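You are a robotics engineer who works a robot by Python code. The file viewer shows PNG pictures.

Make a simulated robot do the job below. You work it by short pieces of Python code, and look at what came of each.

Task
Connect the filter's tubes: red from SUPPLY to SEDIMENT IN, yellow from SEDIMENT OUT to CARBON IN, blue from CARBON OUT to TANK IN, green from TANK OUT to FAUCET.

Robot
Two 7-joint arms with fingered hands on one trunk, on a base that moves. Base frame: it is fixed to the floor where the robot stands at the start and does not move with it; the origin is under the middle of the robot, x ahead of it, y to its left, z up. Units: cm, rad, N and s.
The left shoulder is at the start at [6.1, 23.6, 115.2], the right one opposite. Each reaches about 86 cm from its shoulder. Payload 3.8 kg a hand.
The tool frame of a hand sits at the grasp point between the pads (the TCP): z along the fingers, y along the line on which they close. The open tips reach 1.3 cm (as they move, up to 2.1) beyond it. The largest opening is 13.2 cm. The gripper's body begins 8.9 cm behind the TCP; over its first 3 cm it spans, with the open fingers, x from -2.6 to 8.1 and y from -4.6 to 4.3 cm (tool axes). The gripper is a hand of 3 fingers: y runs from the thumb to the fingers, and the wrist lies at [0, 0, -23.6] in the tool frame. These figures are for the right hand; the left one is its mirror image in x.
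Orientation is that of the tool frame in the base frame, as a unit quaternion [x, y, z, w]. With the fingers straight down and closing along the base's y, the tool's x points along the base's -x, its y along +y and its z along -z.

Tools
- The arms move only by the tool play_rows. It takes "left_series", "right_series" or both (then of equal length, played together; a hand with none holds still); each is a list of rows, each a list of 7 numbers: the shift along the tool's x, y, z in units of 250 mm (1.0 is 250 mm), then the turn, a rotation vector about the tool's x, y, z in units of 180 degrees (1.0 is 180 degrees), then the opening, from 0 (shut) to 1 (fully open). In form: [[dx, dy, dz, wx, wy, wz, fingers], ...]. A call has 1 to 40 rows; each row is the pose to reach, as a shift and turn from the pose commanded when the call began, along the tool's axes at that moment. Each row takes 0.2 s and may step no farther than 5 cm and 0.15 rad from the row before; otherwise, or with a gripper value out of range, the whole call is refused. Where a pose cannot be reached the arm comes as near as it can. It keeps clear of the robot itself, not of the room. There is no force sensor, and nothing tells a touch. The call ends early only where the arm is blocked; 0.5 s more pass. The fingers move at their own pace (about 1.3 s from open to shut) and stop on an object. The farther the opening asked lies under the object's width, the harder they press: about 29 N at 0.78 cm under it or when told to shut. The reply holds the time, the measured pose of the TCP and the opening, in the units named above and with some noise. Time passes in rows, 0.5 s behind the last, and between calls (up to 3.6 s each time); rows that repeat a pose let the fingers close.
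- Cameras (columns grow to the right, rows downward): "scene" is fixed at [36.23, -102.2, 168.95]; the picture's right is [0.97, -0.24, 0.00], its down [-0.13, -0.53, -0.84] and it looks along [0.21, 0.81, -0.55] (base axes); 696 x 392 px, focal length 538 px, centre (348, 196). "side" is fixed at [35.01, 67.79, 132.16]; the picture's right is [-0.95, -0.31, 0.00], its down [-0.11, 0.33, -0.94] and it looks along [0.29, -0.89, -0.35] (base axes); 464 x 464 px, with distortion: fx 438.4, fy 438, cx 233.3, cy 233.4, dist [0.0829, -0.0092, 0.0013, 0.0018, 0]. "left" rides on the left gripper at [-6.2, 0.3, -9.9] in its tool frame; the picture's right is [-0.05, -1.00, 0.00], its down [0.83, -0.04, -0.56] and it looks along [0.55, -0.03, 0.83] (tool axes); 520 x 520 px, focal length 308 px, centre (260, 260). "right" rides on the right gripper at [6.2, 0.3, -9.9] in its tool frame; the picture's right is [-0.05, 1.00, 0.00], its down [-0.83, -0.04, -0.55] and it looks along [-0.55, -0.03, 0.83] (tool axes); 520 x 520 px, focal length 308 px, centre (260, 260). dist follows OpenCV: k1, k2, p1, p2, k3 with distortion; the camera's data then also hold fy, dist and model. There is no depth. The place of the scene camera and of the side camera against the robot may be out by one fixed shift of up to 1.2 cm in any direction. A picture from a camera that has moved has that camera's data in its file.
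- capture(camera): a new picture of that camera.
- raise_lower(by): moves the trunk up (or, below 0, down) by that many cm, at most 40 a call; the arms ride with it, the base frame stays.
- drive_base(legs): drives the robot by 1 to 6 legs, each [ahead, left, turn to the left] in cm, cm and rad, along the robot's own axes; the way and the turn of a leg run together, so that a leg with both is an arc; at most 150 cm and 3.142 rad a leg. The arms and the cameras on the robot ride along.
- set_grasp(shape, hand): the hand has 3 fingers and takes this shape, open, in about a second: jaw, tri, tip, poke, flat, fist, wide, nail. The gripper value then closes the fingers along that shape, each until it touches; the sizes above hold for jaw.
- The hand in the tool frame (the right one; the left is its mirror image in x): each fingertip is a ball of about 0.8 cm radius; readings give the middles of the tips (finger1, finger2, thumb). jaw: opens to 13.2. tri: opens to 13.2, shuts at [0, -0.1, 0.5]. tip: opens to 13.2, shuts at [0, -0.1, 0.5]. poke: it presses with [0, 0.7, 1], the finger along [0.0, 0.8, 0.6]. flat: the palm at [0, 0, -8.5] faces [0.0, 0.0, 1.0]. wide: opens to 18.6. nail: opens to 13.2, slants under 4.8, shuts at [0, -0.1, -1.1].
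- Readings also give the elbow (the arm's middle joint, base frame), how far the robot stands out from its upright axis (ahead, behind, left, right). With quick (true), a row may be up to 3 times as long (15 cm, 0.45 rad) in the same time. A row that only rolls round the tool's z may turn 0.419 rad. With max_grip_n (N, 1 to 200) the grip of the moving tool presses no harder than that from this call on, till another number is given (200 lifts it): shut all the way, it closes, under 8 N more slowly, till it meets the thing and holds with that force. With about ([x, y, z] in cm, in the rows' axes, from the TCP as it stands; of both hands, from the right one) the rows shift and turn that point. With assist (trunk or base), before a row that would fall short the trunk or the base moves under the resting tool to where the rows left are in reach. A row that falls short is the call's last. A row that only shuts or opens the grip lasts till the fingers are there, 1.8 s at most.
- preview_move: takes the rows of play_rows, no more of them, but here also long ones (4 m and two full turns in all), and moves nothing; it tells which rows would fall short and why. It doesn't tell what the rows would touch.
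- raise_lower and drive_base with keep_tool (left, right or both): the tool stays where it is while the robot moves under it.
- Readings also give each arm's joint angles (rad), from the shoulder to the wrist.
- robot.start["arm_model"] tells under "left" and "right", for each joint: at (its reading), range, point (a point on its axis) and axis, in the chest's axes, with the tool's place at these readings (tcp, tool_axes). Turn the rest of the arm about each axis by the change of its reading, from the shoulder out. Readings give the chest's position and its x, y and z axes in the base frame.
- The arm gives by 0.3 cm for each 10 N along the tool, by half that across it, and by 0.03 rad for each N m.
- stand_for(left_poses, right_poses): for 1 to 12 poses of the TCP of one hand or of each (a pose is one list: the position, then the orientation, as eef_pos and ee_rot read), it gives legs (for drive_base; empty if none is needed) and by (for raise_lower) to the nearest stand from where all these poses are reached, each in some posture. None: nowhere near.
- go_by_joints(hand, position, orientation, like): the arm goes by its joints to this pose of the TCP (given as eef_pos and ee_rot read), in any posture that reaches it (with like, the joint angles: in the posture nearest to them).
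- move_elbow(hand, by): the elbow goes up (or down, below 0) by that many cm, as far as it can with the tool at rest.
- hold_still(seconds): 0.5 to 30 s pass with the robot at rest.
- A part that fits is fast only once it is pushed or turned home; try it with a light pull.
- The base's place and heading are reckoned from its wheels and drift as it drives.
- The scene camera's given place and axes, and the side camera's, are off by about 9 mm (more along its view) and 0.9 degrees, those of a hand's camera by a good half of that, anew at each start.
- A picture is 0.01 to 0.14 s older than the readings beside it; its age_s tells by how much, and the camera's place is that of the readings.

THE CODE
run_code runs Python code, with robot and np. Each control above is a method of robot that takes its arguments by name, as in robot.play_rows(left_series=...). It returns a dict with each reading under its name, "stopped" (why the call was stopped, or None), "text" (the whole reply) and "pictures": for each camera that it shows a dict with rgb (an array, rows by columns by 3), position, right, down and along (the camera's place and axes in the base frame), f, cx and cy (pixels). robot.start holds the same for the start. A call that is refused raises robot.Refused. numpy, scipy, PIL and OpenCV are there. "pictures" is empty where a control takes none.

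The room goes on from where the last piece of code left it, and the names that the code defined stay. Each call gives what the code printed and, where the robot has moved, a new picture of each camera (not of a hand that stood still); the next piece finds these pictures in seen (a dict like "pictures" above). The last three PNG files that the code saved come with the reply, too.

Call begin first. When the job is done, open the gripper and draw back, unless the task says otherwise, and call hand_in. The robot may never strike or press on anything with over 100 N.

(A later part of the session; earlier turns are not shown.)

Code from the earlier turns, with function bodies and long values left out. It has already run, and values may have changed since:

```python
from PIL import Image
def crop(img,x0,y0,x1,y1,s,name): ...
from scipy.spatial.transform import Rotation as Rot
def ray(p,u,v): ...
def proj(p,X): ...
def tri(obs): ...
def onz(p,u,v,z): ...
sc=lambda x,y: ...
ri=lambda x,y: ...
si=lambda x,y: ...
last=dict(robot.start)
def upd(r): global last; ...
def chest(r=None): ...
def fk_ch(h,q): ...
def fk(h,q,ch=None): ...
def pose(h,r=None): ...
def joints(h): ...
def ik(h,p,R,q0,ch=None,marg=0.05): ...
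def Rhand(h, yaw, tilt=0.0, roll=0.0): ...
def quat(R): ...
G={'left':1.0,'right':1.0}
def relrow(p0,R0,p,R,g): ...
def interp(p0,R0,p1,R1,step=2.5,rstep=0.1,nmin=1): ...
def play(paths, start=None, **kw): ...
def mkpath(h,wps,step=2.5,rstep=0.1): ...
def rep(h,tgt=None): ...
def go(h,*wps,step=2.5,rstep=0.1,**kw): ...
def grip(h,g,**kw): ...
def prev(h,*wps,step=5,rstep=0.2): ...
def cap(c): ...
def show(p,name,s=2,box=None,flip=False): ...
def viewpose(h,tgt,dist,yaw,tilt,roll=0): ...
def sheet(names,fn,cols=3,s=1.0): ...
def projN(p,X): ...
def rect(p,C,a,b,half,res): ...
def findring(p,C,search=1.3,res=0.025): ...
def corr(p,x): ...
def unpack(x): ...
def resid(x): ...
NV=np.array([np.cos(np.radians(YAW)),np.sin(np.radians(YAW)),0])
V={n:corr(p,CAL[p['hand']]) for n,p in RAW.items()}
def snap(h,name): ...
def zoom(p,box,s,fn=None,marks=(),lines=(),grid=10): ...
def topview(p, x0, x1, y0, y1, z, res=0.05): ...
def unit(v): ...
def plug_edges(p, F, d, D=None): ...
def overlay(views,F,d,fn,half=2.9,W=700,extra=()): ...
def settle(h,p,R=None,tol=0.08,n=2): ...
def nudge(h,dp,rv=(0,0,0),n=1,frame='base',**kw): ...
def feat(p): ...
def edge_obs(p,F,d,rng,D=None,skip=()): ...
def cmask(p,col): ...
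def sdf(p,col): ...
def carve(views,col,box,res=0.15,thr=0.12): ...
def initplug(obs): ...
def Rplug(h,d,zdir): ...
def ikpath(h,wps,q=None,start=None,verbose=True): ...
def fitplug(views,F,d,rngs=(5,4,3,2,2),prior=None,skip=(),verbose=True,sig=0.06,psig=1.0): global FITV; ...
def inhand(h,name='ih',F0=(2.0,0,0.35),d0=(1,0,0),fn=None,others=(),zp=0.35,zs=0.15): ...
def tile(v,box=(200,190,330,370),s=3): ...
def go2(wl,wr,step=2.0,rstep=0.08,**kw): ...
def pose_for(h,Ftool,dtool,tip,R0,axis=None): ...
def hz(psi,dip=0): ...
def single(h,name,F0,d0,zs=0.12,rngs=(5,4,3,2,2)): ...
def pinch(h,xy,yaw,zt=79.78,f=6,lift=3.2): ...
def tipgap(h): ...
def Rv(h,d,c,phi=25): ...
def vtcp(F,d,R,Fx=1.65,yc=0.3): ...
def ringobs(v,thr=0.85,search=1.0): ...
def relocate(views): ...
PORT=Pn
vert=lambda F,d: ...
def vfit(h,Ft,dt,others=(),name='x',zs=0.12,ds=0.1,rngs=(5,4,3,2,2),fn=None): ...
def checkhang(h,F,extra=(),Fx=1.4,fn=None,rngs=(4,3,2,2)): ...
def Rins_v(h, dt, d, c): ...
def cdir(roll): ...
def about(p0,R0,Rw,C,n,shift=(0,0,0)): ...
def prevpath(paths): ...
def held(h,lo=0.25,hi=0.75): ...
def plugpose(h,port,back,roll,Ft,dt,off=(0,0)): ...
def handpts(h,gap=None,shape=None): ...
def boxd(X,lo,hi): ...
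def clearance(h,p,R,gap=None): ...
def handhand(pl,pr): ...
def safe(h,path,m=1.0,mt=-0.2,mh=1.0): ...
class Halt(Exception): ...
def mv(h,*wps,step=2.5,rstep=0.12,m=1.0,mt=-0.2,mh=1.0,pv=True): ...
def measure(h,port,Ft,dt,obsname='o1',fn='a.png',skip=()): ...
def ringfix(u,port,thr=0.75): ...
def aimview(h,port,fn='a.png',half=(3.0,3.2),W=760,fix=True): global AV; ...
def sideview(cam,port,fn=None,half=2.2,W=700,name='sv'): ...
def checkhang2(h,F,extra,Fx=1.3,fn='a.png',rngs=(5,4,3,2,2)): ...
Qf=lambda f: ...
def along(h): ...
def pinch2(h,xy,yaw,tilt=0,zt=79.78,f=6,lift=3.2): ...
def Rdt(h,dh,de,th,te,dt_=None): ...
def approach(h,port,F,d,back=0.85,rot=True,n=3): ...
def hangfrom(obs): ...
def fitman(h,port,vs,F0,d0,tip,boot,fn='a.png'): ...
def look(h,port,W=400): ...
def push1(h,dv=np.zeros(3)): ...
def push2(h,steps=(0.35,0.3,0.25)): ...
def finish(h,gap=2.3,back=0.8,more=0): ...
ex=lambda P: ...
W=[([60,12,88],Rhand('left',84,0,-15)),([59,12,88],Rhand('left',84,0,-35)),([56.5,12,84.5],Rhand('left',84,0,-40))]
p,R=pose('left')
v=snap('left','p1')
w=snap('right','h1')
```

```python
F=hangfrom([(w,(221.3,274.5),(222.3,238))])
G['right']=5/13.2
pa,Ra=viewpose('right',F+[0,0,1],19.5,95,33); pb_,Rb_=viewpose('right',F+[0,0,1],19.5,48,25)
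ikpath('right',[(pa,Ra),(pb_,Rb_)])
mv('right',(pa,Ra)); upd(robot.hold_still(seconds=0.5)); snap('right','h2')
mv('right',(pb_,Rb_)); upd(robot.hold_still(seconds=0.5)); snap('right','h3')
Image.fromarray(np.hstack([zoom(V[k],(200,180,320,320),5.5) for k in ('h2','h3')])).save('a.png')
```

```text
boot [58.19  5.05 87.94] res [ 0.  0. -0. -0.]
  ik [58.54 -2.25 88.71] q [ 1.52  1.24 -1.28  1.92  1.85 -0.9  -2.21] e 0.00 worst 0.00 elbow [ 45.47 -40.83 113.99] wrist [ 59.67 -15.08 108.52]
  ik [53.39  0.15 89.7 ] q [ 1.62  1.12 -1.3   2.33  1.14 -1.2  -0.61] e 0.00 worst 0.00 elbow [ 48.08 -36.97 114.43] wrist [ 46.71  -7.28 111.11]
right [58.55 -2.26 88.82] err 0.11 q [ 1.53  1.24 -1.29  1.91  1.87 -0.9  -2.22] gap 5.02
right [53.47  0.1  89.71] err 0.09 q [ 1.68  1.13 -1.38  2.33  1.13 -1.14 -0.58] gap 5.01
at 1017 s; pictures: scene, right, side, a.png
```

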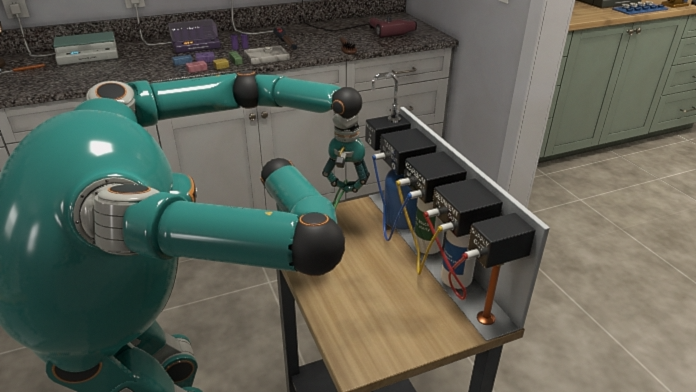

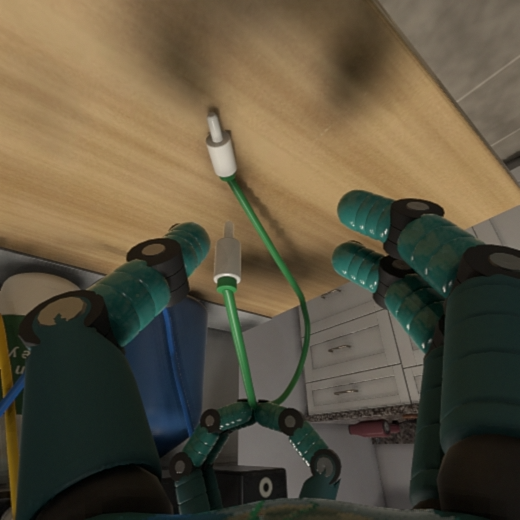

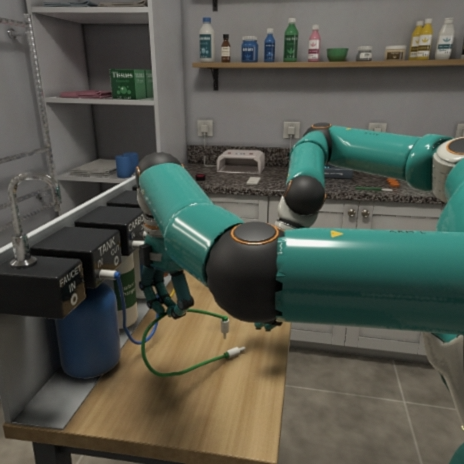

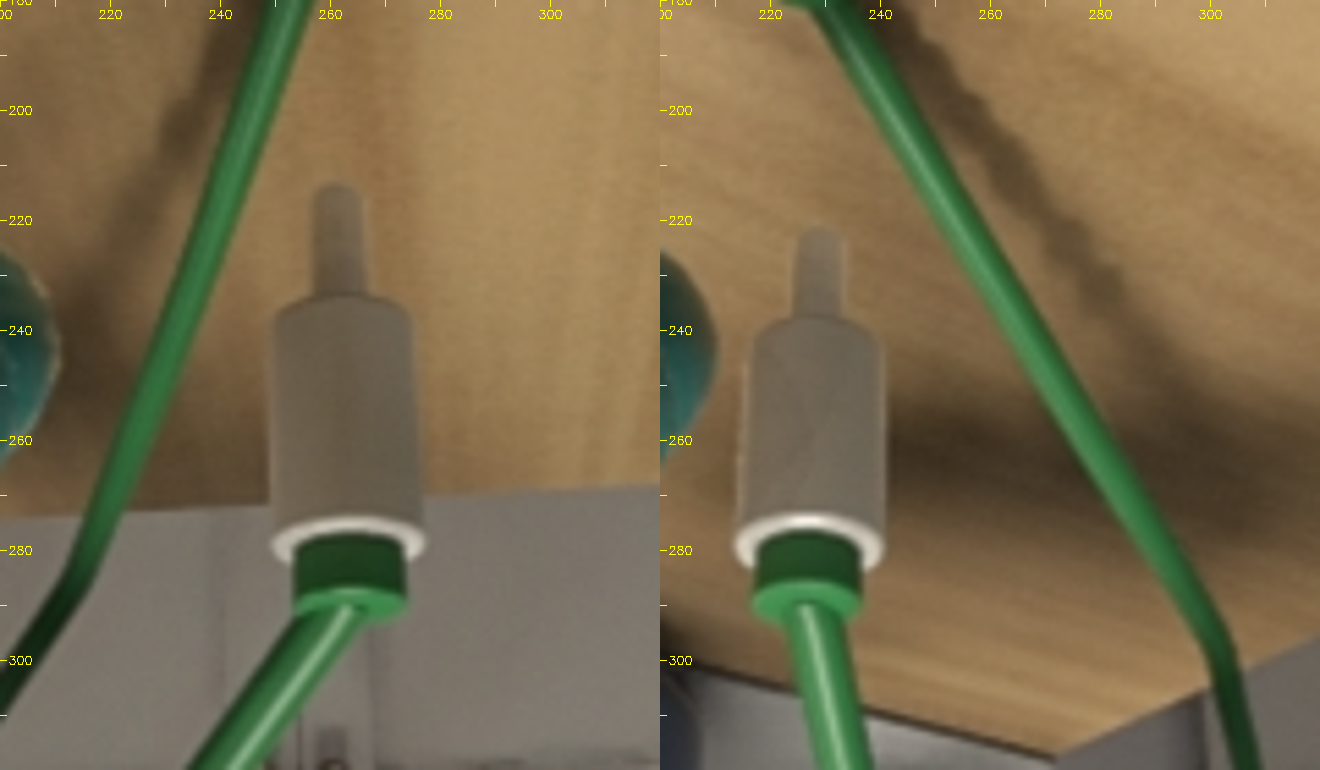

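```python
d=np.array([0,0,-1.])
F=hangfrom([(V['h2'],(263.7,289.7),(261.3,214.6)),(V['h3'],(226.7,289.4),(229,222.4))])
F,d2=fitplug([V['h2'],V['h3']],F,d,rngs=(2,2),sig=0.05,prior=vert,psig=0.08)
HV=[V['h2'],V['h3']]
print(pose('left')[0]-F)
Rg=Rv('right',d,hz(232),23); pg=vtcp(F,d,Rg,1.35,0.25)
print(handhand(pose('left'),(pg,Rg)))
G['right']=3.3/13.2
mv('right',(pg-4*Rg[:,2]+1.0*Rg[:,0],Rg))
mv('right',(pg,Rg),step=0.8); upd(robot.hold_still(seconds=0.5))
F2,gp=checkhang2('right',F,HV,Fx=1.35,rngs=(5,4,3,2,2))
```

```text
boot [58.55  1.96 89.27] res [-0.5  1.7 -0.5  0.7 -0.2 -1.1  0.3 -1.7]
fit F [58.56  2.   86.27] yaw 141.2 pitch -89.8 n [9, 15] med px 0.13 off [-0.01  0.05 -0.   -0.05]
[7.1  8.9  7.19]
5.1463906700869435
right [56.98 -0.27 91.22] err 0.18 q [ 1.74  1.15 -1.38  2.17  1.33 -1.1  -0.85] gap 3.58
right [58.78  1.66 88.05] err 0.14 q [ 1.7   1.05 -1.41  2.07  1.25 -1.07 -0.85] gap 3.42
fit F [58.47  1.86 86.21] yaw -25.1 pitch -89.7 n [16, 8, 15] med px 0.19 off [ 0.    0.    0.02 -0.04 -0.02 -0.19]
grip point in tool [0.24 0.36 0.44]
at 1020 s; pictures: scene, right, side, a.png
```

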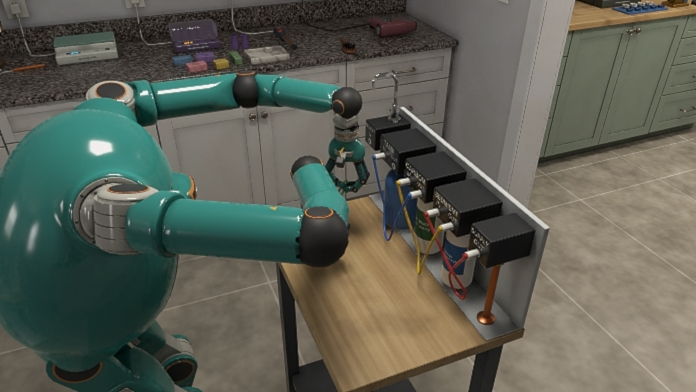

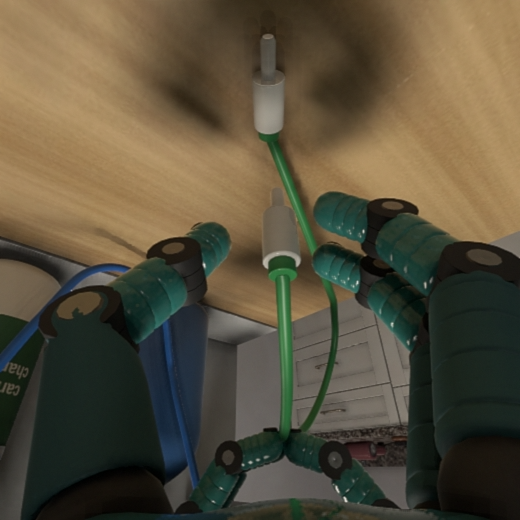

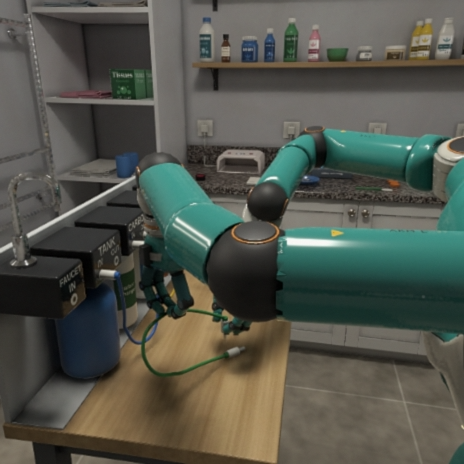

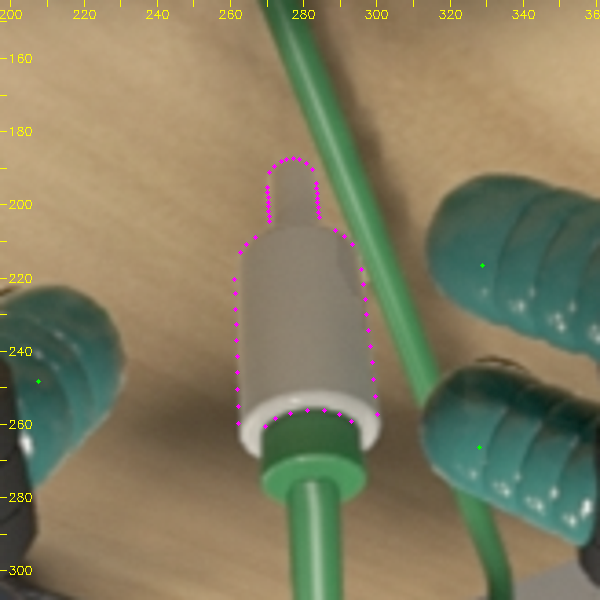

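```python
nudge('right',[-0.14,0.11,-0.02],frame='tool'); upd(robot.hold_still(seconds=0.5))
v0=snap('right','x0')
grip('right',0,max_grip_n=6)
grip('right',0,max_grip_n=10)
v=snap('right','x'); Image.fromarray(np.hstack([zoom(u,(220,160,350,290),5) for u in (v0,v)])).save('a.png')
Ft=np.array([0.35,0.42,1.75]); dt=unit([0.19,-0.09,0.97]); St=Ft-3.0*dt
pl,Rl=pose('left'); pr,Rr=pose('right')
Qz=Rot.from_rotvec([0,0,np.radians(22)]).as_matrix()
PL=about(pl,Rl,Qz,pl,8,shift=(0,0,0.5)); PR=about(pr,Rr,Qz,pl,8,shift=(0,0,0.5))
ikpath('left',[PL[-1]]); print(clearance('left',*PL[-1],0.3))
S=PR[-1][0]+PR[-1][1]@St; print(S, pl-S)
R2=Rdt('right',-10,22,76,10); P2=about(*PR[-1],R2@PR[-1][1].T,S,14)
CURP='TANK OUT'
pb,Rb=plugpose('right',CURP,3.0,20,Ft,dt)
WR=[([64.5,0,95],Rdt('right',-2,5,85,35)),([67,3,100.5],Rdt('right',6,0,90,62)),(pb,Rb)]
ikpath('right',[PR[-1],P2[6],P2[-1]]+WR)
print([round(handhand(PL[-1],w),1) for w in P2[::3]],[np.round(clearance('right',*w,0.5),1) for w in P2[::6]])
```

```text
right moved [-0.05  0.13 -0.04] now [58.73  1.81 88.02] gap 3.42
right gap 0.77 [[1.17, 1.12, 0.54], [-1.27, 1.06, 0.55], [-0.03, -1.39, 0.38]]
right gap 0.77 [[1.17, 1.12, 0.54], [-1.15, 1.14, 0.39], [0.03, -1.12, 0.29]]
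  ik [65.65 10.96 93.99] q [ 1.8   0.52 -1.11  1.2   1.48 -1.7   0.76] e 0.00 worst 0.00 elbow [ 44.9   32.36 114.05] wrist [ 65.6   11.05 117.63]
(4.0780755639580395, 14.137533577142946)
[61.94 -0.16 89.71] [ 3.71 11.12  3.78]
  ik [62.67 -0.11 88.53] q [ 1.65  1.09 -1.35  1.84  1.57 -1.01 -1.61] e 0.00 worst 0.00 elbow [ 48.41 -36.04 115.03] wrist [ 60.15  -8.94 110.3 ]
  ik [63.15 -0.3  89.05] q [ 1.71  1.   -1.47  2.13  0.86 -1.28 -1.21] e 0.00 worst 0.00 elbow [ 49.77 -33.15 115.3 ] wrist [ 50.25  -4.03 108.49]
  ik [63.32 -0.31 89.76] q [ 1.73  0.78 -1.72  2.21  0.29 -1.73 -1.11] e 0.00 worst 0.00 elbow [ 51.58 -26.9  112.64] wrist [ 42.53  -0.87 101.  ]
  ik [64.5  0.  95. ] q [ 1.94  0.75 -1.95  2.25  0.19 -1.79 -1.47] e 0.00 worst 0.00 elbow [ 51.89 -24.16 118.29] wrist [ 41.8   -1.66 101.36]
  ik [ 67.    3.  100.5] q [ 2.18  0.71 -2.04  2.19  0.31 -1.66 -1.89] e 0.00 worst 0.00 elbow [ 50.67 -21.1  125.2 ] wrist [ 44.05   0.42 105.51]
  ik [ 70.37   7.22 100.74] q [ 2.21  0.6  -2.04  2.    0.38 -1.54 -2.05] e 0.00 worst 0.00 elbow [ 50.45 -17.69 125.51] wrist [ 47.42   4.53 105.72]
[4.9, 5.1, 5.5, 6.6, 7.2] [array([11.6,  6.6]), array([12.7,  6.9]), array([13.4,  6.9])]
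at 1024 s; pictures: scene, right, side, a.png
```

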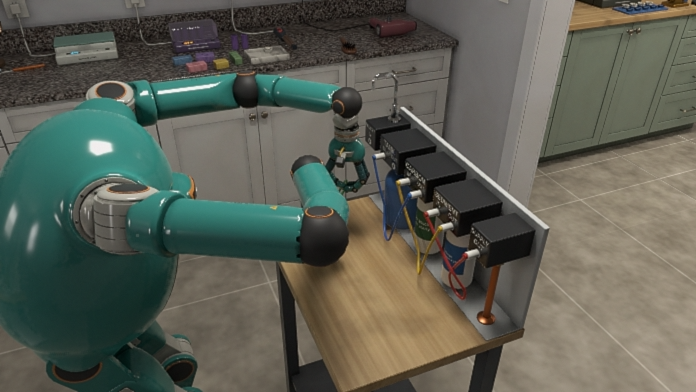

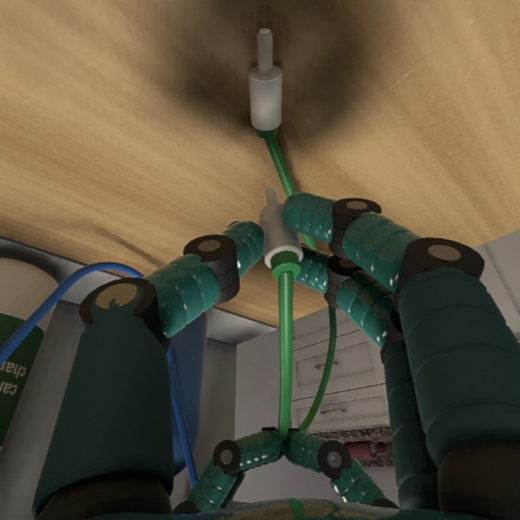

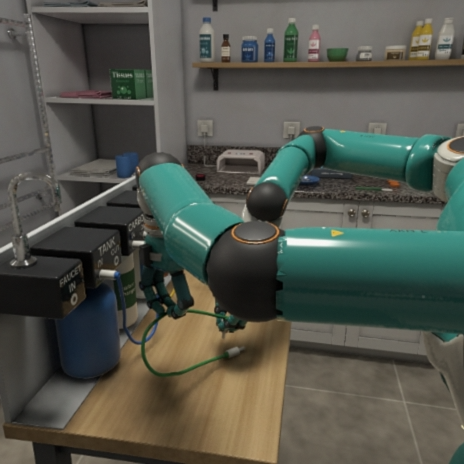

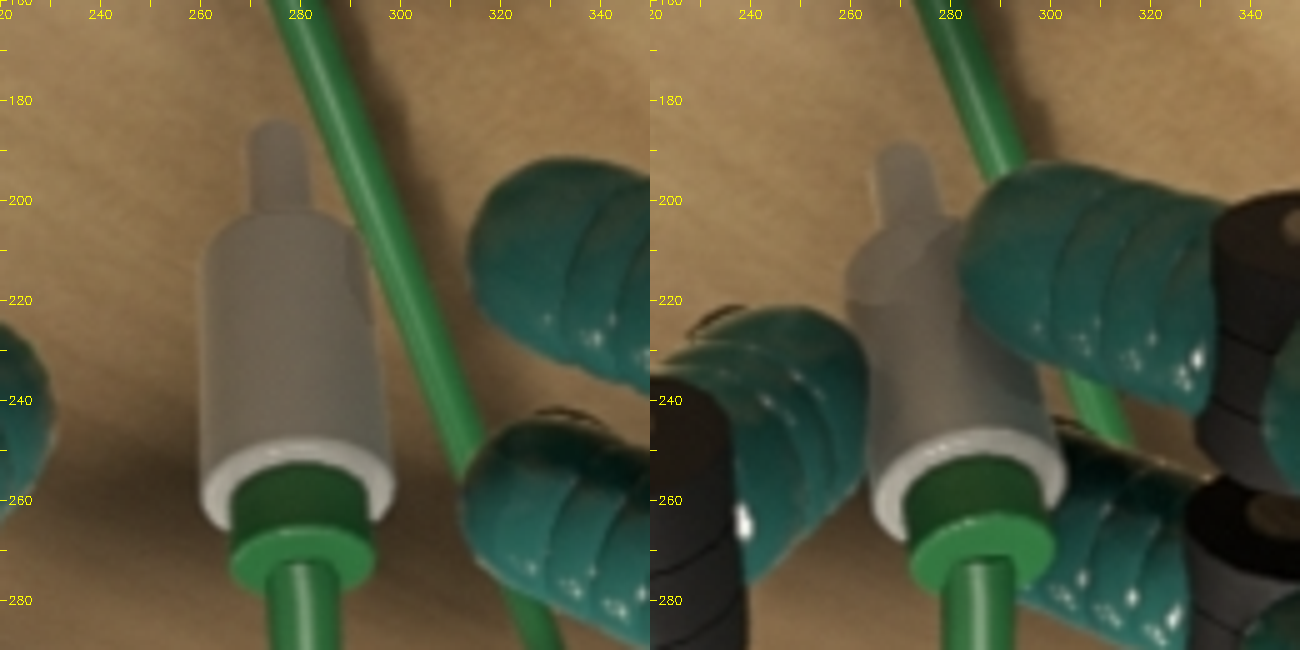

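```python
print(G, CURP, Ft, dt)
print(pose('left'),pose('right'))
```

```text
{'left': 0, 'right': 0} TANK OUT [0.35 0.42 1.75] [ 0.19 -0.09  0.98]
(array([65.65, 10.96, 93.49]), array([[ 0.5 ,  0.87,  0.  ],
       [ 0.87, -0.5 , -0.  ],
       [-0.  ,  0.  , -1.  ]])) (array([58.74,  1.81, 88.03]), array([[-0.57, -0.79,  0.24],
       [-0.73,  0.62,  0.31],
       [-0.39,  0.  , -0.92]]))
at 1024 s; pictures: none, as the robot has not moved
```

```python
print(len(PL),len(PR),len(P2),PL[0][0],PL[-1][0],PR[0][0],PR[-1][0],P2[0][0],P2[-1][0])
play({'left':PL,'right':PR}); print(held('right',hi=0.9), last['right_fingertips'])
play({'right':P2}); print(held('right',hi=0.9), last['right_fingertips'], last['right_finger_gap'])
print(pose('left'),pose('right'))
```

```text
8 8 14 [65.65 10.96 93.55] [65.65 10.96 93.99] [59.19  1.49 88.09] [62.67 -0.11 88.53] [62.75 -0.15 88.58] [63.32 -0.31 89.76]
True [[1.19, 1.07, 0.47], [-1.15, 1.14, 0.39], [-0.07, -1.15, 0.35]]
True [[1.19, 1.07, 0.47], [-1.2, 0.92, 0.42], [-0.1, -1.12, 0.23]] 0.73
(array([65.71, 11.02, 93.86]), array([[ 0.13,  0.99, -0.  ],
       [ 0.99, -0.13, -0.  ],
       [-0.  , -0.  , -1.  ]])) (array([63.29, -0.1 , 89.79]), array([[ 0.06, -0.47,  0.88],
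       [-1.  , -0.07,  0.03],
       [ 0.05, -0.88, -0.47]]))
at 1029 s; pictures: scene, right, left, side
```

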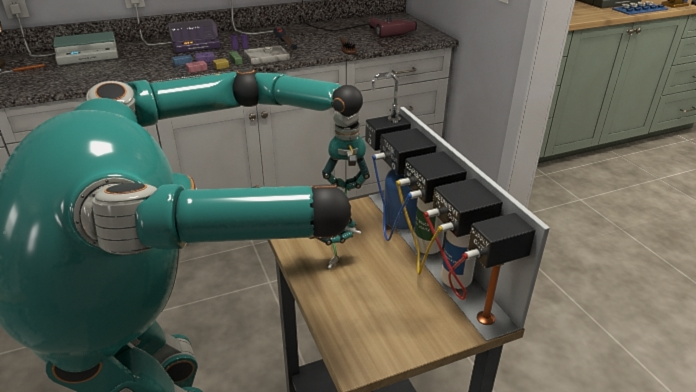

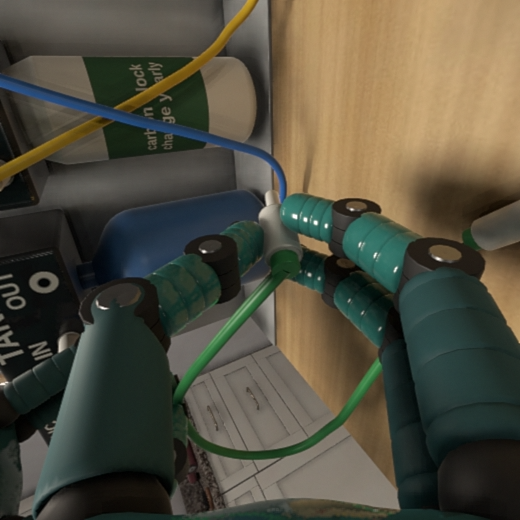

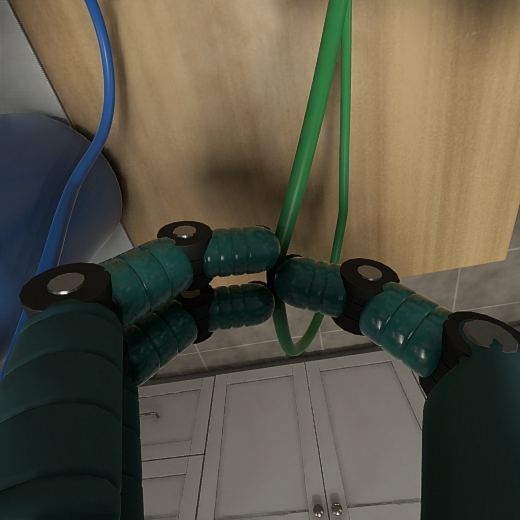

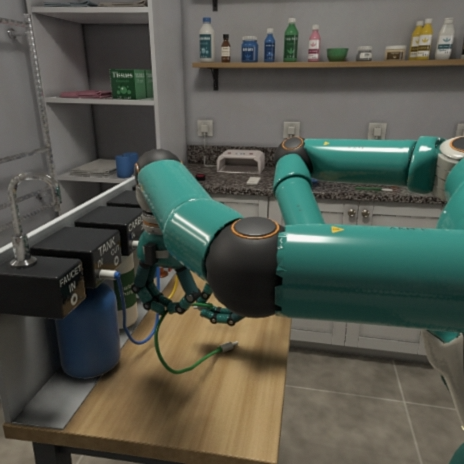

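```python
p,R=pose('left')
go('left',(p+[-0.5,-0.3,-5.5],R),step=0.8); print(held('right',hi=0.9), last['right_fingertips'])
grip('left',2.5/13.2); print(held('right',hi=0.9), last['right_fingertips'])
p,R=pose('left'); go('left',(p+[0,0,5],R),step=1.2); print(held('right',hi=0.9), last['right_fingertips'])
```

```text
left p=[65.13 10.89 88.56] gap=0.0 q=[ 1.72  0.52 -1.16  1.23  1.44 -1.61  0.79] elb=[44.9, 32.64, 111.09] err=[-0.08  0.17  0.2 ] rerr=[0. 0. 0.]
True [[1.19, 1.07, 0.47], [-1.23, 0.87, 0.38], [-0.03, -0.95, 0.28]]
left gap 2.32 [[-1.21, 1.93, -1.18], [1.23, 2.13, -1.07], [0.01, -2.2, -1.23]]
True [[1.19, 1.26, 0.46], [-1.23, 0.87, 0.38], [-0.03, -0.95, 0.28]]
left p=[65.16 10.68 93.5 ] gap=2.32 q=[ 1.79  0.53 -1.12  1.22  1.48 -1.7   0.79] elb=[45.07, 32.64, 113.67] err=[ 0.04 -0.16 -0.06] rerr=[0. 0. 0.]
True [[1.19, 1.26, 0.46], [-1.23, 0.87, 0.38], [-0.03, -0.95, 0.28]]
at 1034 s; pictures: scene, left, side
```

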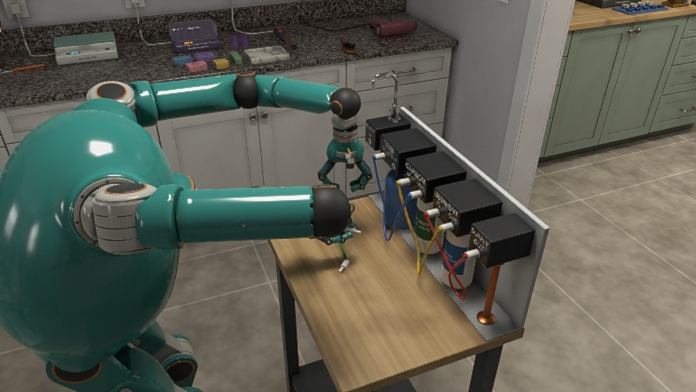

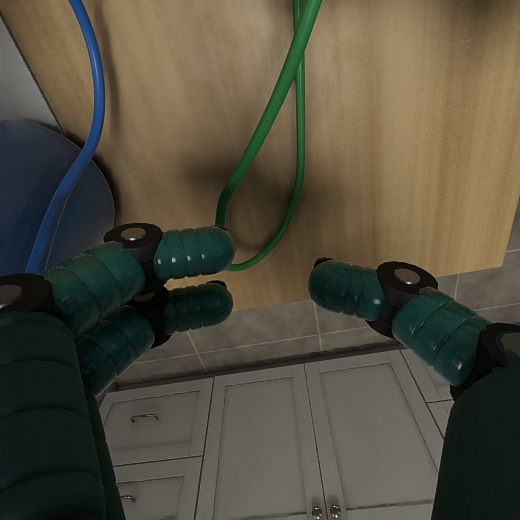

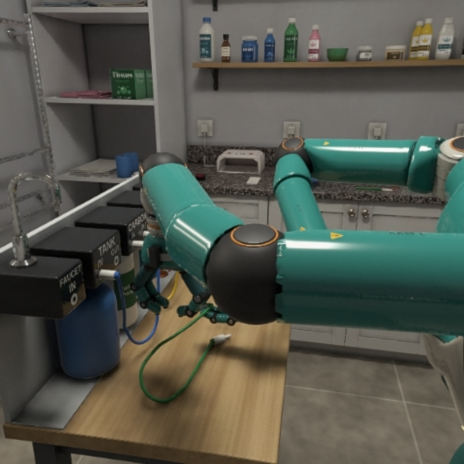

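```python
G['left']=7.3/13.2
Ft=np.array([0.35,0.38,1.78]); dt=unit([0.16,-0.09,0.98])
pb,Rb=plugpose('right',CURP,3,20,Ft,dt)
pe,Re=plugpose('right',CURP,-1.6,20,Ft,dt)
p,R=pose('left')
for (dist,yaw,tilt) in [(29,-55,35),(29,-50,35),(29,-45,35),(29,-60,35)]:
    vp=viewpose('left',PORT[CURP]-2.5*NV,dist,yaw,tilt)
    print(dist,yaw,tilt,vp[0],clearance('left',*vp,7.3),handhand(vp,(pb,Rb)),handhand(vp,(pe,Re)))
vp=viewpose('left',PORT[CURP]-2.5*NV,29,-55,35)
WL=[(p+[-3,4,14],Rhand('left',50)),(np.array([60,20,110]),Rhand('left',0,10)),vp]
ikpath('left',WL)
print(min(clearance('left',*w,7.3)[0] for w in mkpath('left',WL)))
ikpath('right',WR[:2]+[(pb,Rb)])
print(clearance('right',pe,Re))
```

```text
29 -55 35 [ 64.46  20.19 106.51] (4.884741833332427, 24.462921942581687) 5.668395603543088 5.2357749122638015
29 -50 35 [ 63.36  19.28 106.51] (6.26718557570247, 24.462921942581687) 4.494340067237104 4.518478663886512
29 -45 35 [ 62.35  18.29 106.51] (7.635812160034694, 24.462921942581687) 3.3457998616388935 3.881587756735233
29 -60 35 [ 65.63  20.99 106.51] (3.41672613080621, 24.462921942581687) 6.435626705849 6.011124544911674
  ik [ 62.16  14.68 107.5 ] q [ 1.96  0.69 -1.    1.33  1.64 -1.92  0.26] e 0.00 worst 0.00 elbow [ 43.65  35.78 120.79] wrist [ 62.15  14.68 131.14]
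  ik [ 60.  20. 110.] q [ 1.9   0.91 -0.91  1.64  1.61 -1.88 -0.55] e 0.00 worst 0.00 elbow [ 40.42  42.55 121.14] wrist [ 55.89  20.   133.28]
  ik [ 64.46  20.19 106.51] q [ 1.53  1.06 -0.68  1.71  1.64 -1.4  -1.7 ] e 0.00 worst 0.00 elbow [ 36.04  49.   113.4 ] wrist [ 56.68  31.29 125.87]
3.7254372897199795
  ik [64.5  0.  95. ] q [ 2.    0.72 -2.01  2.26  0.23 -1.78 -1.41] e 0.00 worst 0.00 elbow [ 52.   -22.95 119.73] wrist [ 41.8   -1.66 101.36]
  ik [ 67.    3.  100.5] q [ 2.24  0.67 -2.1   2.2   0.35 -1.65 -1.83] e 0.00 worst 0.00 elbow [ 50.35 -19.81 126.62] wrist [ 44.05   0.41 105.51]
  ik [ 70.34   7.19 100.68] q [ 2.26  0.56 -2.11  1.99  0.39 -1.55 -1.97] e 0.00 worst 0.00 elbow [ 50.12 -16.01 126.34] wrist [ 47.23   4.72 104.97]
(0.22077203153938196, 17.840013284909034)
at 1034 s; pictures: none, as the robot has not moved
```

```python
G['left']=2.5/13.2
go('left',WL[0],step=2.0)
G['left']=7.3/13.2
go('left',*WL[1:],step=2.5,rstep=0.12)
print(held('right',hi=0.9))
go('right',*(WR[:2]+[(pb,Rb)]),step=1.0,rstep=0.06); print(held('right',hi=0.9),last['right_fingertips'])
robot.hold_still(seconds=0.5)
F,d,Ft1,dt1=measure('right',CURP,Ft,dt); print(Ft1,dt1)
```

```text
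left p=[ 62.09  14.67 107.7 ] gap=2.32 q=[ 2.06  0.74 -1.18  1.33  1.77 -1.81  0.24] elb=[42.8, 36.3, 123.73] err=[-0.07 -0.01  0.2 ] rerr=[-0.31 -0.15 -0.1 ]
left p=[ 64.54  20.24 106.26] gap=7.21 q=[ 1.63  1.13 -0.85  1.71  1.73 -1.28 -1.71] elb=[35.33, 49.44, 116.27] err=[ 0.08  0.05 -0.25] rerr=[ 0.45 -0.1   0.1 ]
True
right p=[ 70.29   7.09 100.36] gap=0.65 q=[ 2.25  0.56 -2.11  2.    0.39 -1.55 -1.98] elb=[50.17, -16.1, 126.26] err=[-0.05 -0.1  -0.32] rerr=[-0.35  0.28  0.04]
True [[1.19, 1.19, 0.61], [-1.23, 0.87, 0.38], [-0.03, -0.95, 0.28]]
ring 0.97 [-0.17  0.06]; ring 0.96 [ 0.07 -0.17]; 
fit F [ 71.85   6.68 100.6 ] yaw 9.0 pitch -0.5 n [22, 25] med px 0.27 off [0.   0.   0.   0.01]
tip rel port (n,l,up) [-3.34 -0.16  0.03] axis left 1.0 up -0.5 gap 0.65 [[1.19, 1.19, 0.61], [-1.23, 0.87, 0.38], [-0.03, -0.95, 0.28]]
[0.68 0.37 1.44] [ 0.15 -0.11  0.98]
at 1046 s; pictures: scene, right, left, side, a.png
```

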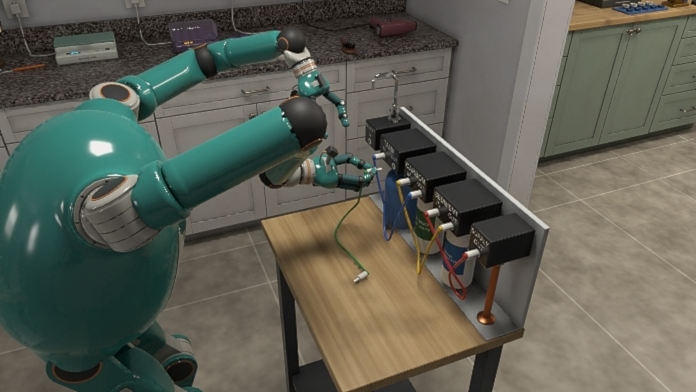

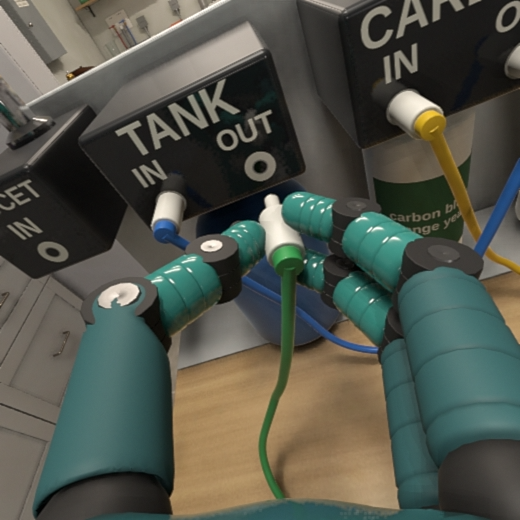

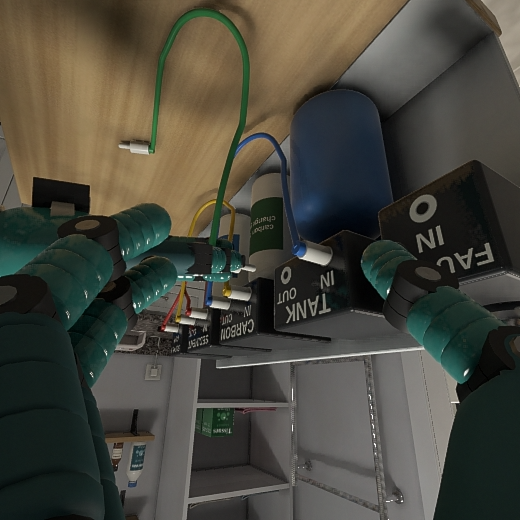

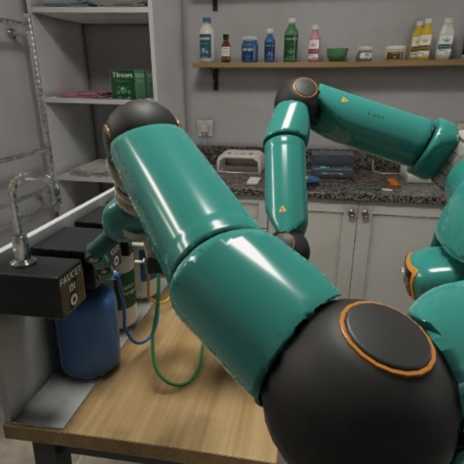

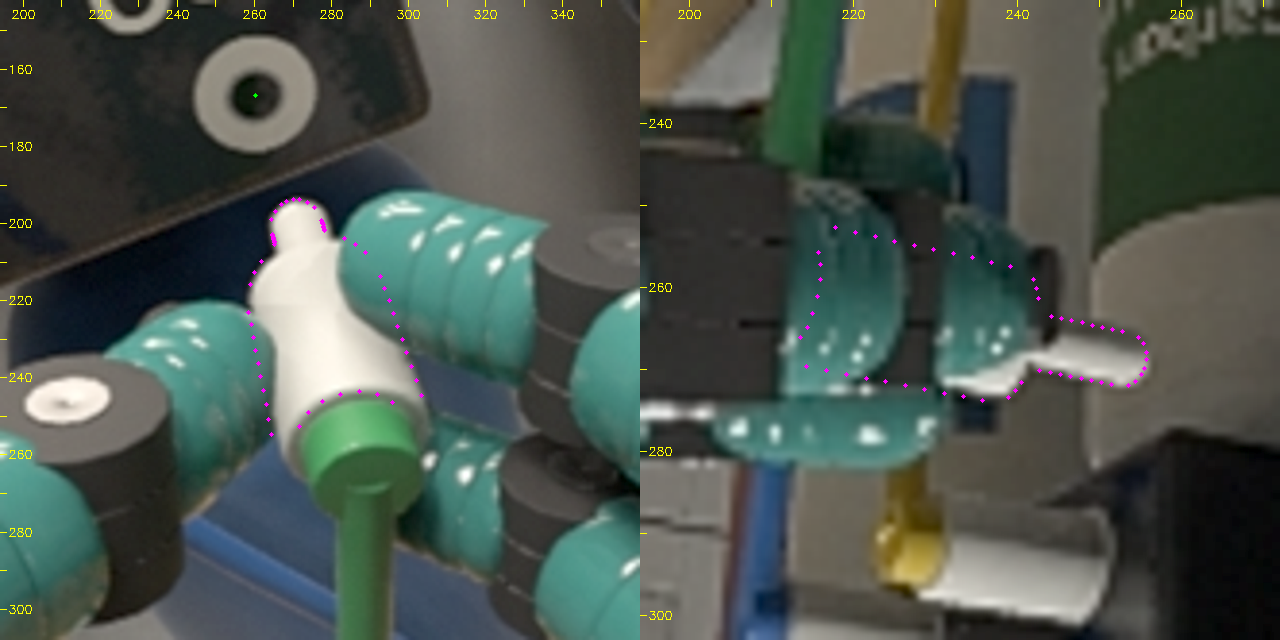

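```python
approach('right',CURP,F,d,rot=False)
aimview('right',CURP)
```

```text
right moved [2.51 0.52 0.27] now [ 72.8    7.61 100.63] gap 0.65
no ring 0.48; ring 0.90 [ 0.09 -0.17]; gap 0.65 [[1.19, 1.19, 0.61], [-1.23, 0.87, 0.38], [-0.03, -0.95, 0.28]]
at 1048 s; pictures: scene, right, side, a.png
```

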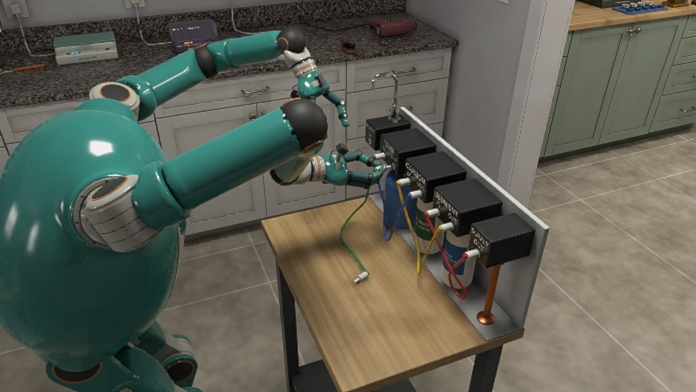

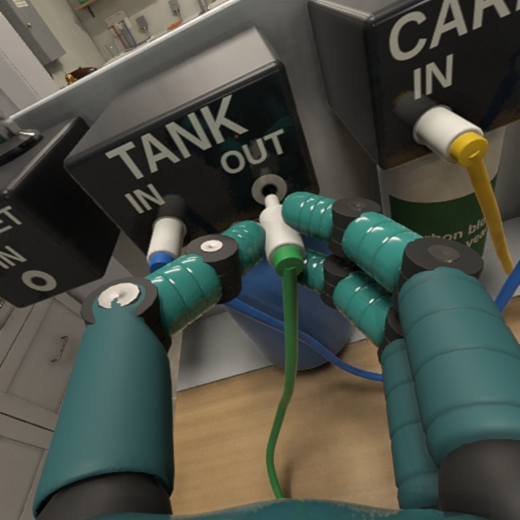

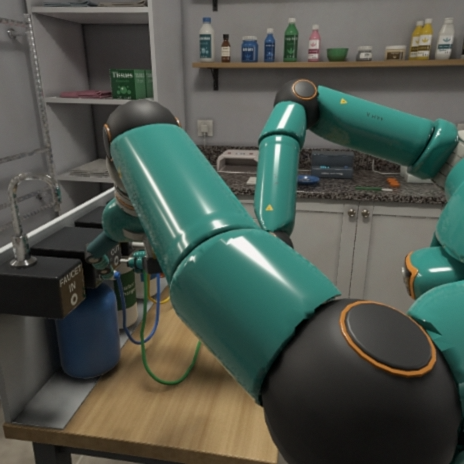

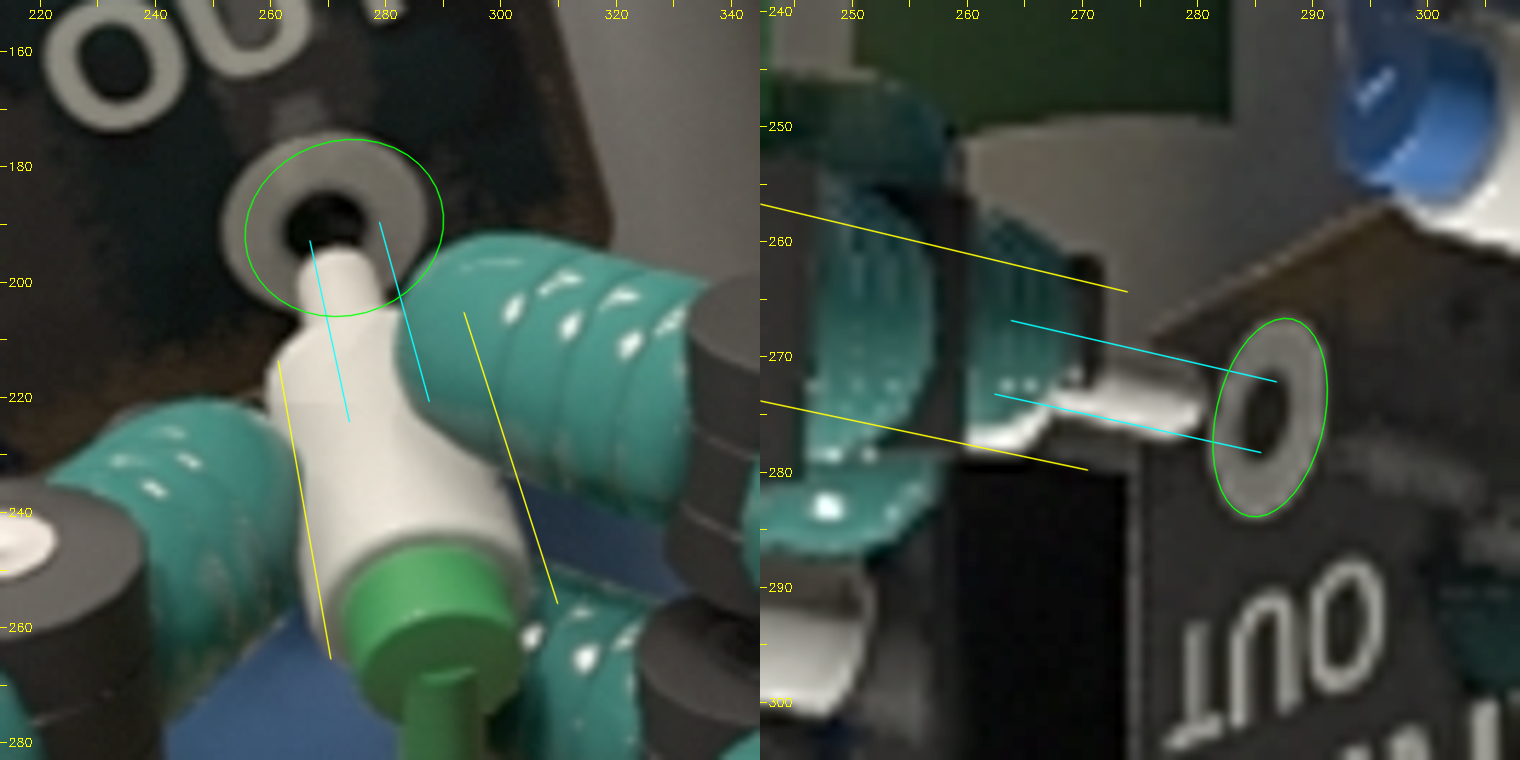

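```python
push1('right')
```

```text
-3.8738085508031745
right moved [ 1.19  0.28 -0.19] now [ 73.99   7.89 100.44] gap 0.67
-2.6565211014401036
right moved [ 0.64  0.07 -0.12] now [ 74.63   7.96 100.32] gap 0.7
-2.012990068388074
right moved [ 0.02 -0.16  0.28] now [ 74.65   7.8  100.6 ] gap 0.71
-2.0153086790834687
[[1.17, 1.16, 0.49], [-1.23, 0.87, 0.38], [-0.03, -0.95, 0.28]]
at 1050 s; pictures: scene, right, side, a.png
```

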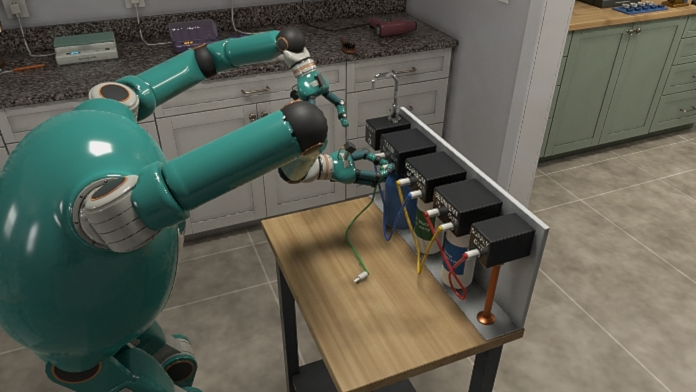

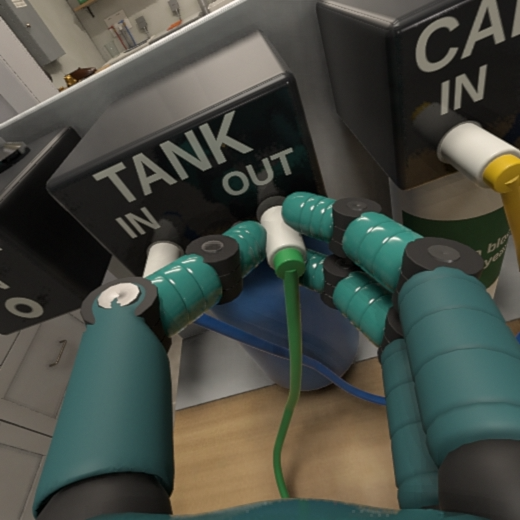

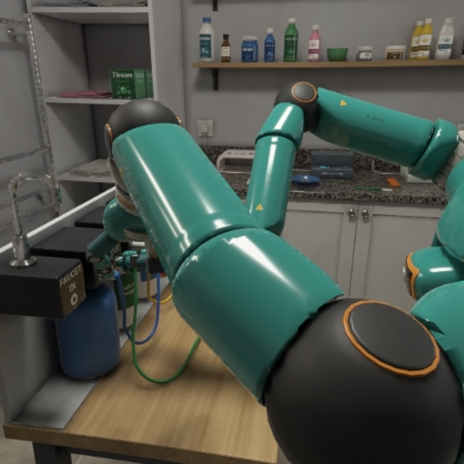

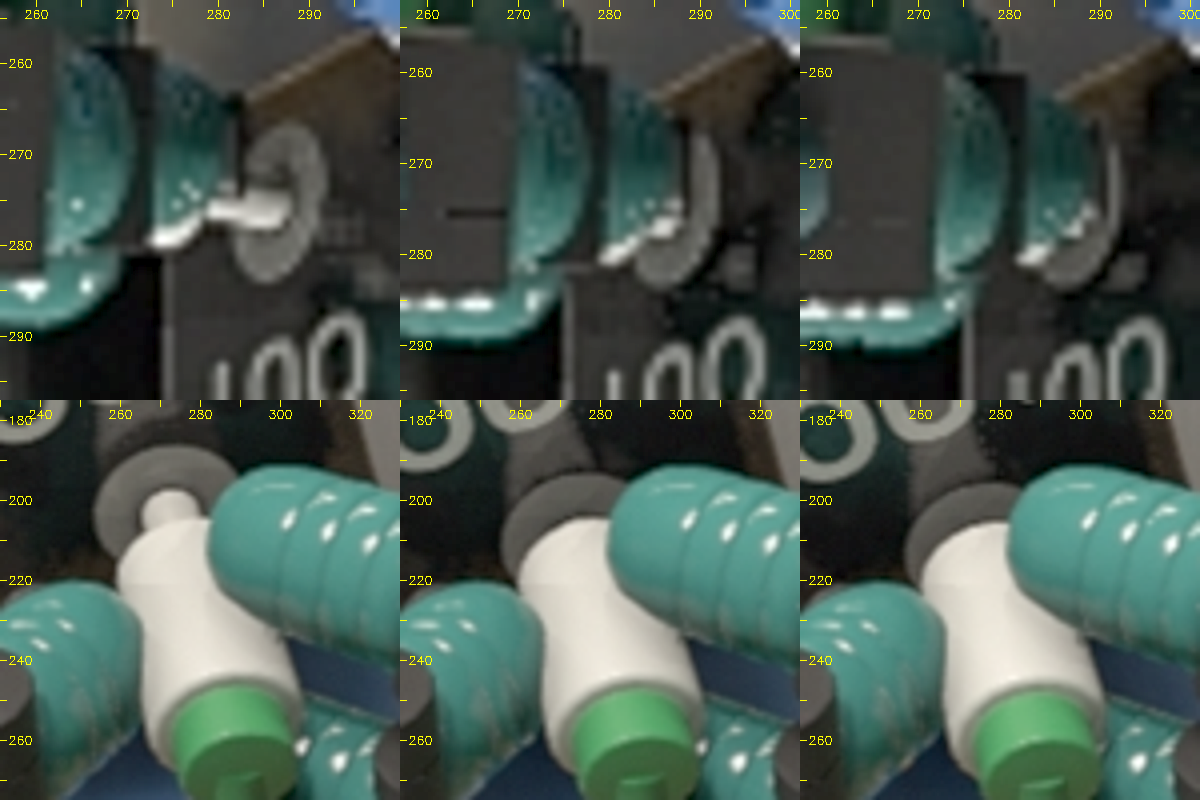

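```python
push2('right')
```

```text
right gap 0.69 [[1.19, 1.11, 0.47], [-1.23, 0.87, 0.38], [0.01, -0.97, 0.27]]
-1.9927350386122307
right moved [ 0.14  0.09 -0.06] now [ 74.81   7.91 100.54] gap 0.69
-1.8416340695264937
right moved [ 0.45  0.04 -0.06] now [ 75.26   7.95 100.48] gap 0.66
-1.390426175469797
right moved [ 0.02 -0.01 -0.01] now [ 75.28   7.94 100.47] gap 0.66
-1.3720012435263336
[[1.19, 1.11, 0.47], [-1.23, 0.78, 0.4], [0.01, -0.97, 0.27]]
at 1052 s; pictures: scene, right, side, b.png
```

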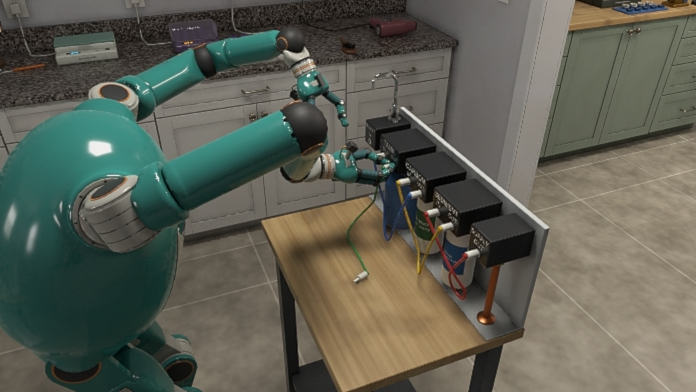

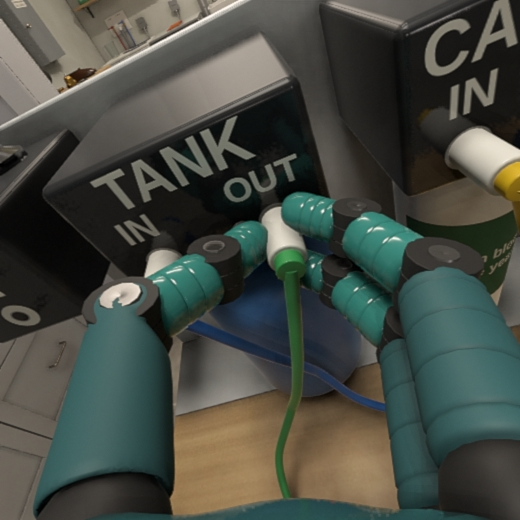

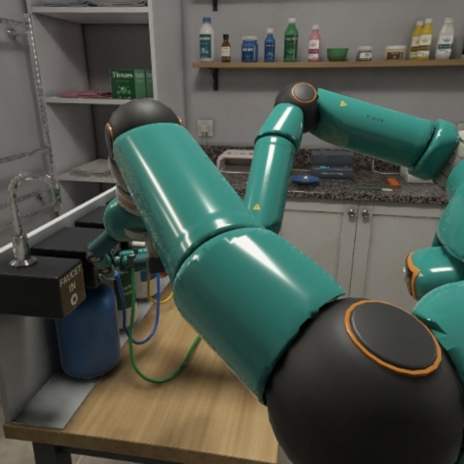

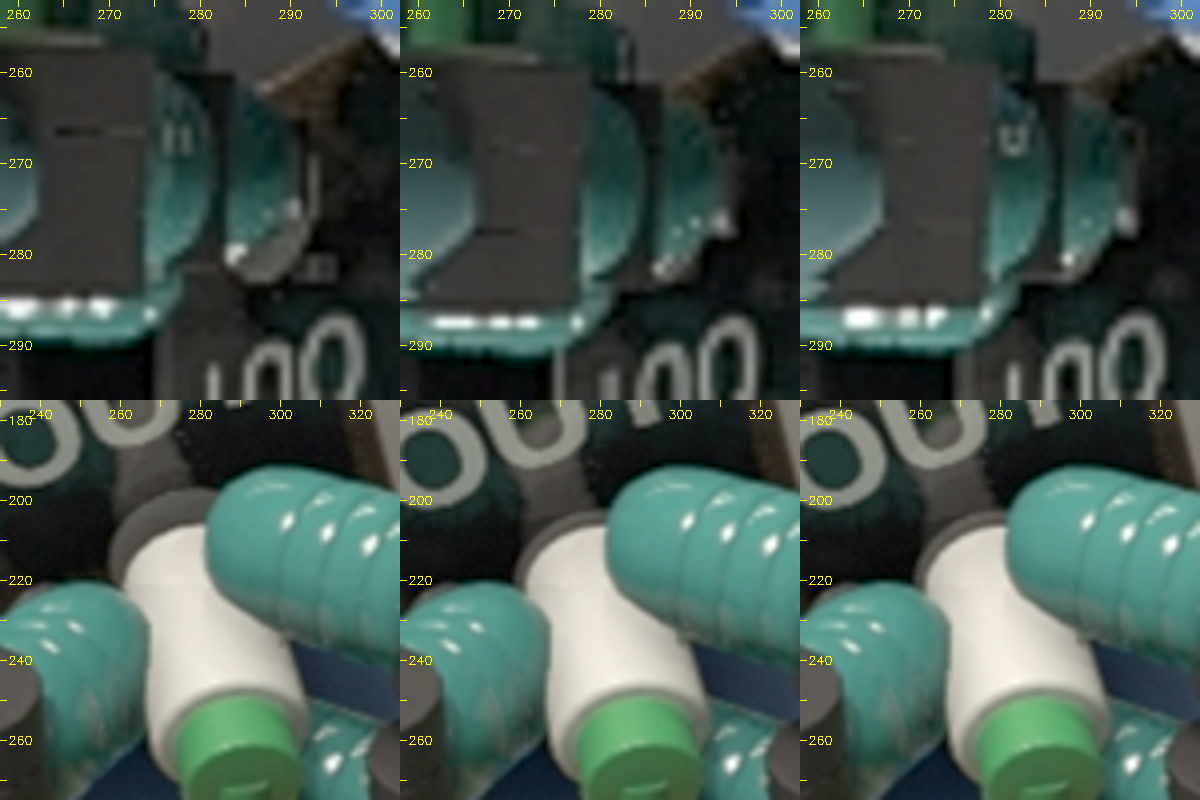

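```python
finish('right',gap=2.3,back=0.8,more=0)
```

```text
right moved [-0.07 -0.03 -0.01] now [ 75.21   7.91 100.46] gap 0.61
-1.4454773738053217
right moved [-0.18  0.03  0.19] now [ 75.03   7.94 100.65] gap 0.58
-1.6195991783520713
right moved [ 0.01  0.   -0.01] now [ 75.04   7.94 100.64] gap 0.55
-1.6096952609590367
right gap 2.27 [[1.16, 1.98, 0.59], [-1.17, 1.88, 0.47], [0.0, -2.01, 0.45]]
right p=[ 68.16   7.05 102.98] gap=2.25 q=[ 2.31  0.58 -2.08  2.08  0.45 -1.6  -1.99] elb=[49.36, -16.51, 128.29] err=[-0.07  0.19  0.06] rerr=[-0.02  0.03 -0.16]
at 1057 s; pictures: scene, right, side, a.png
```

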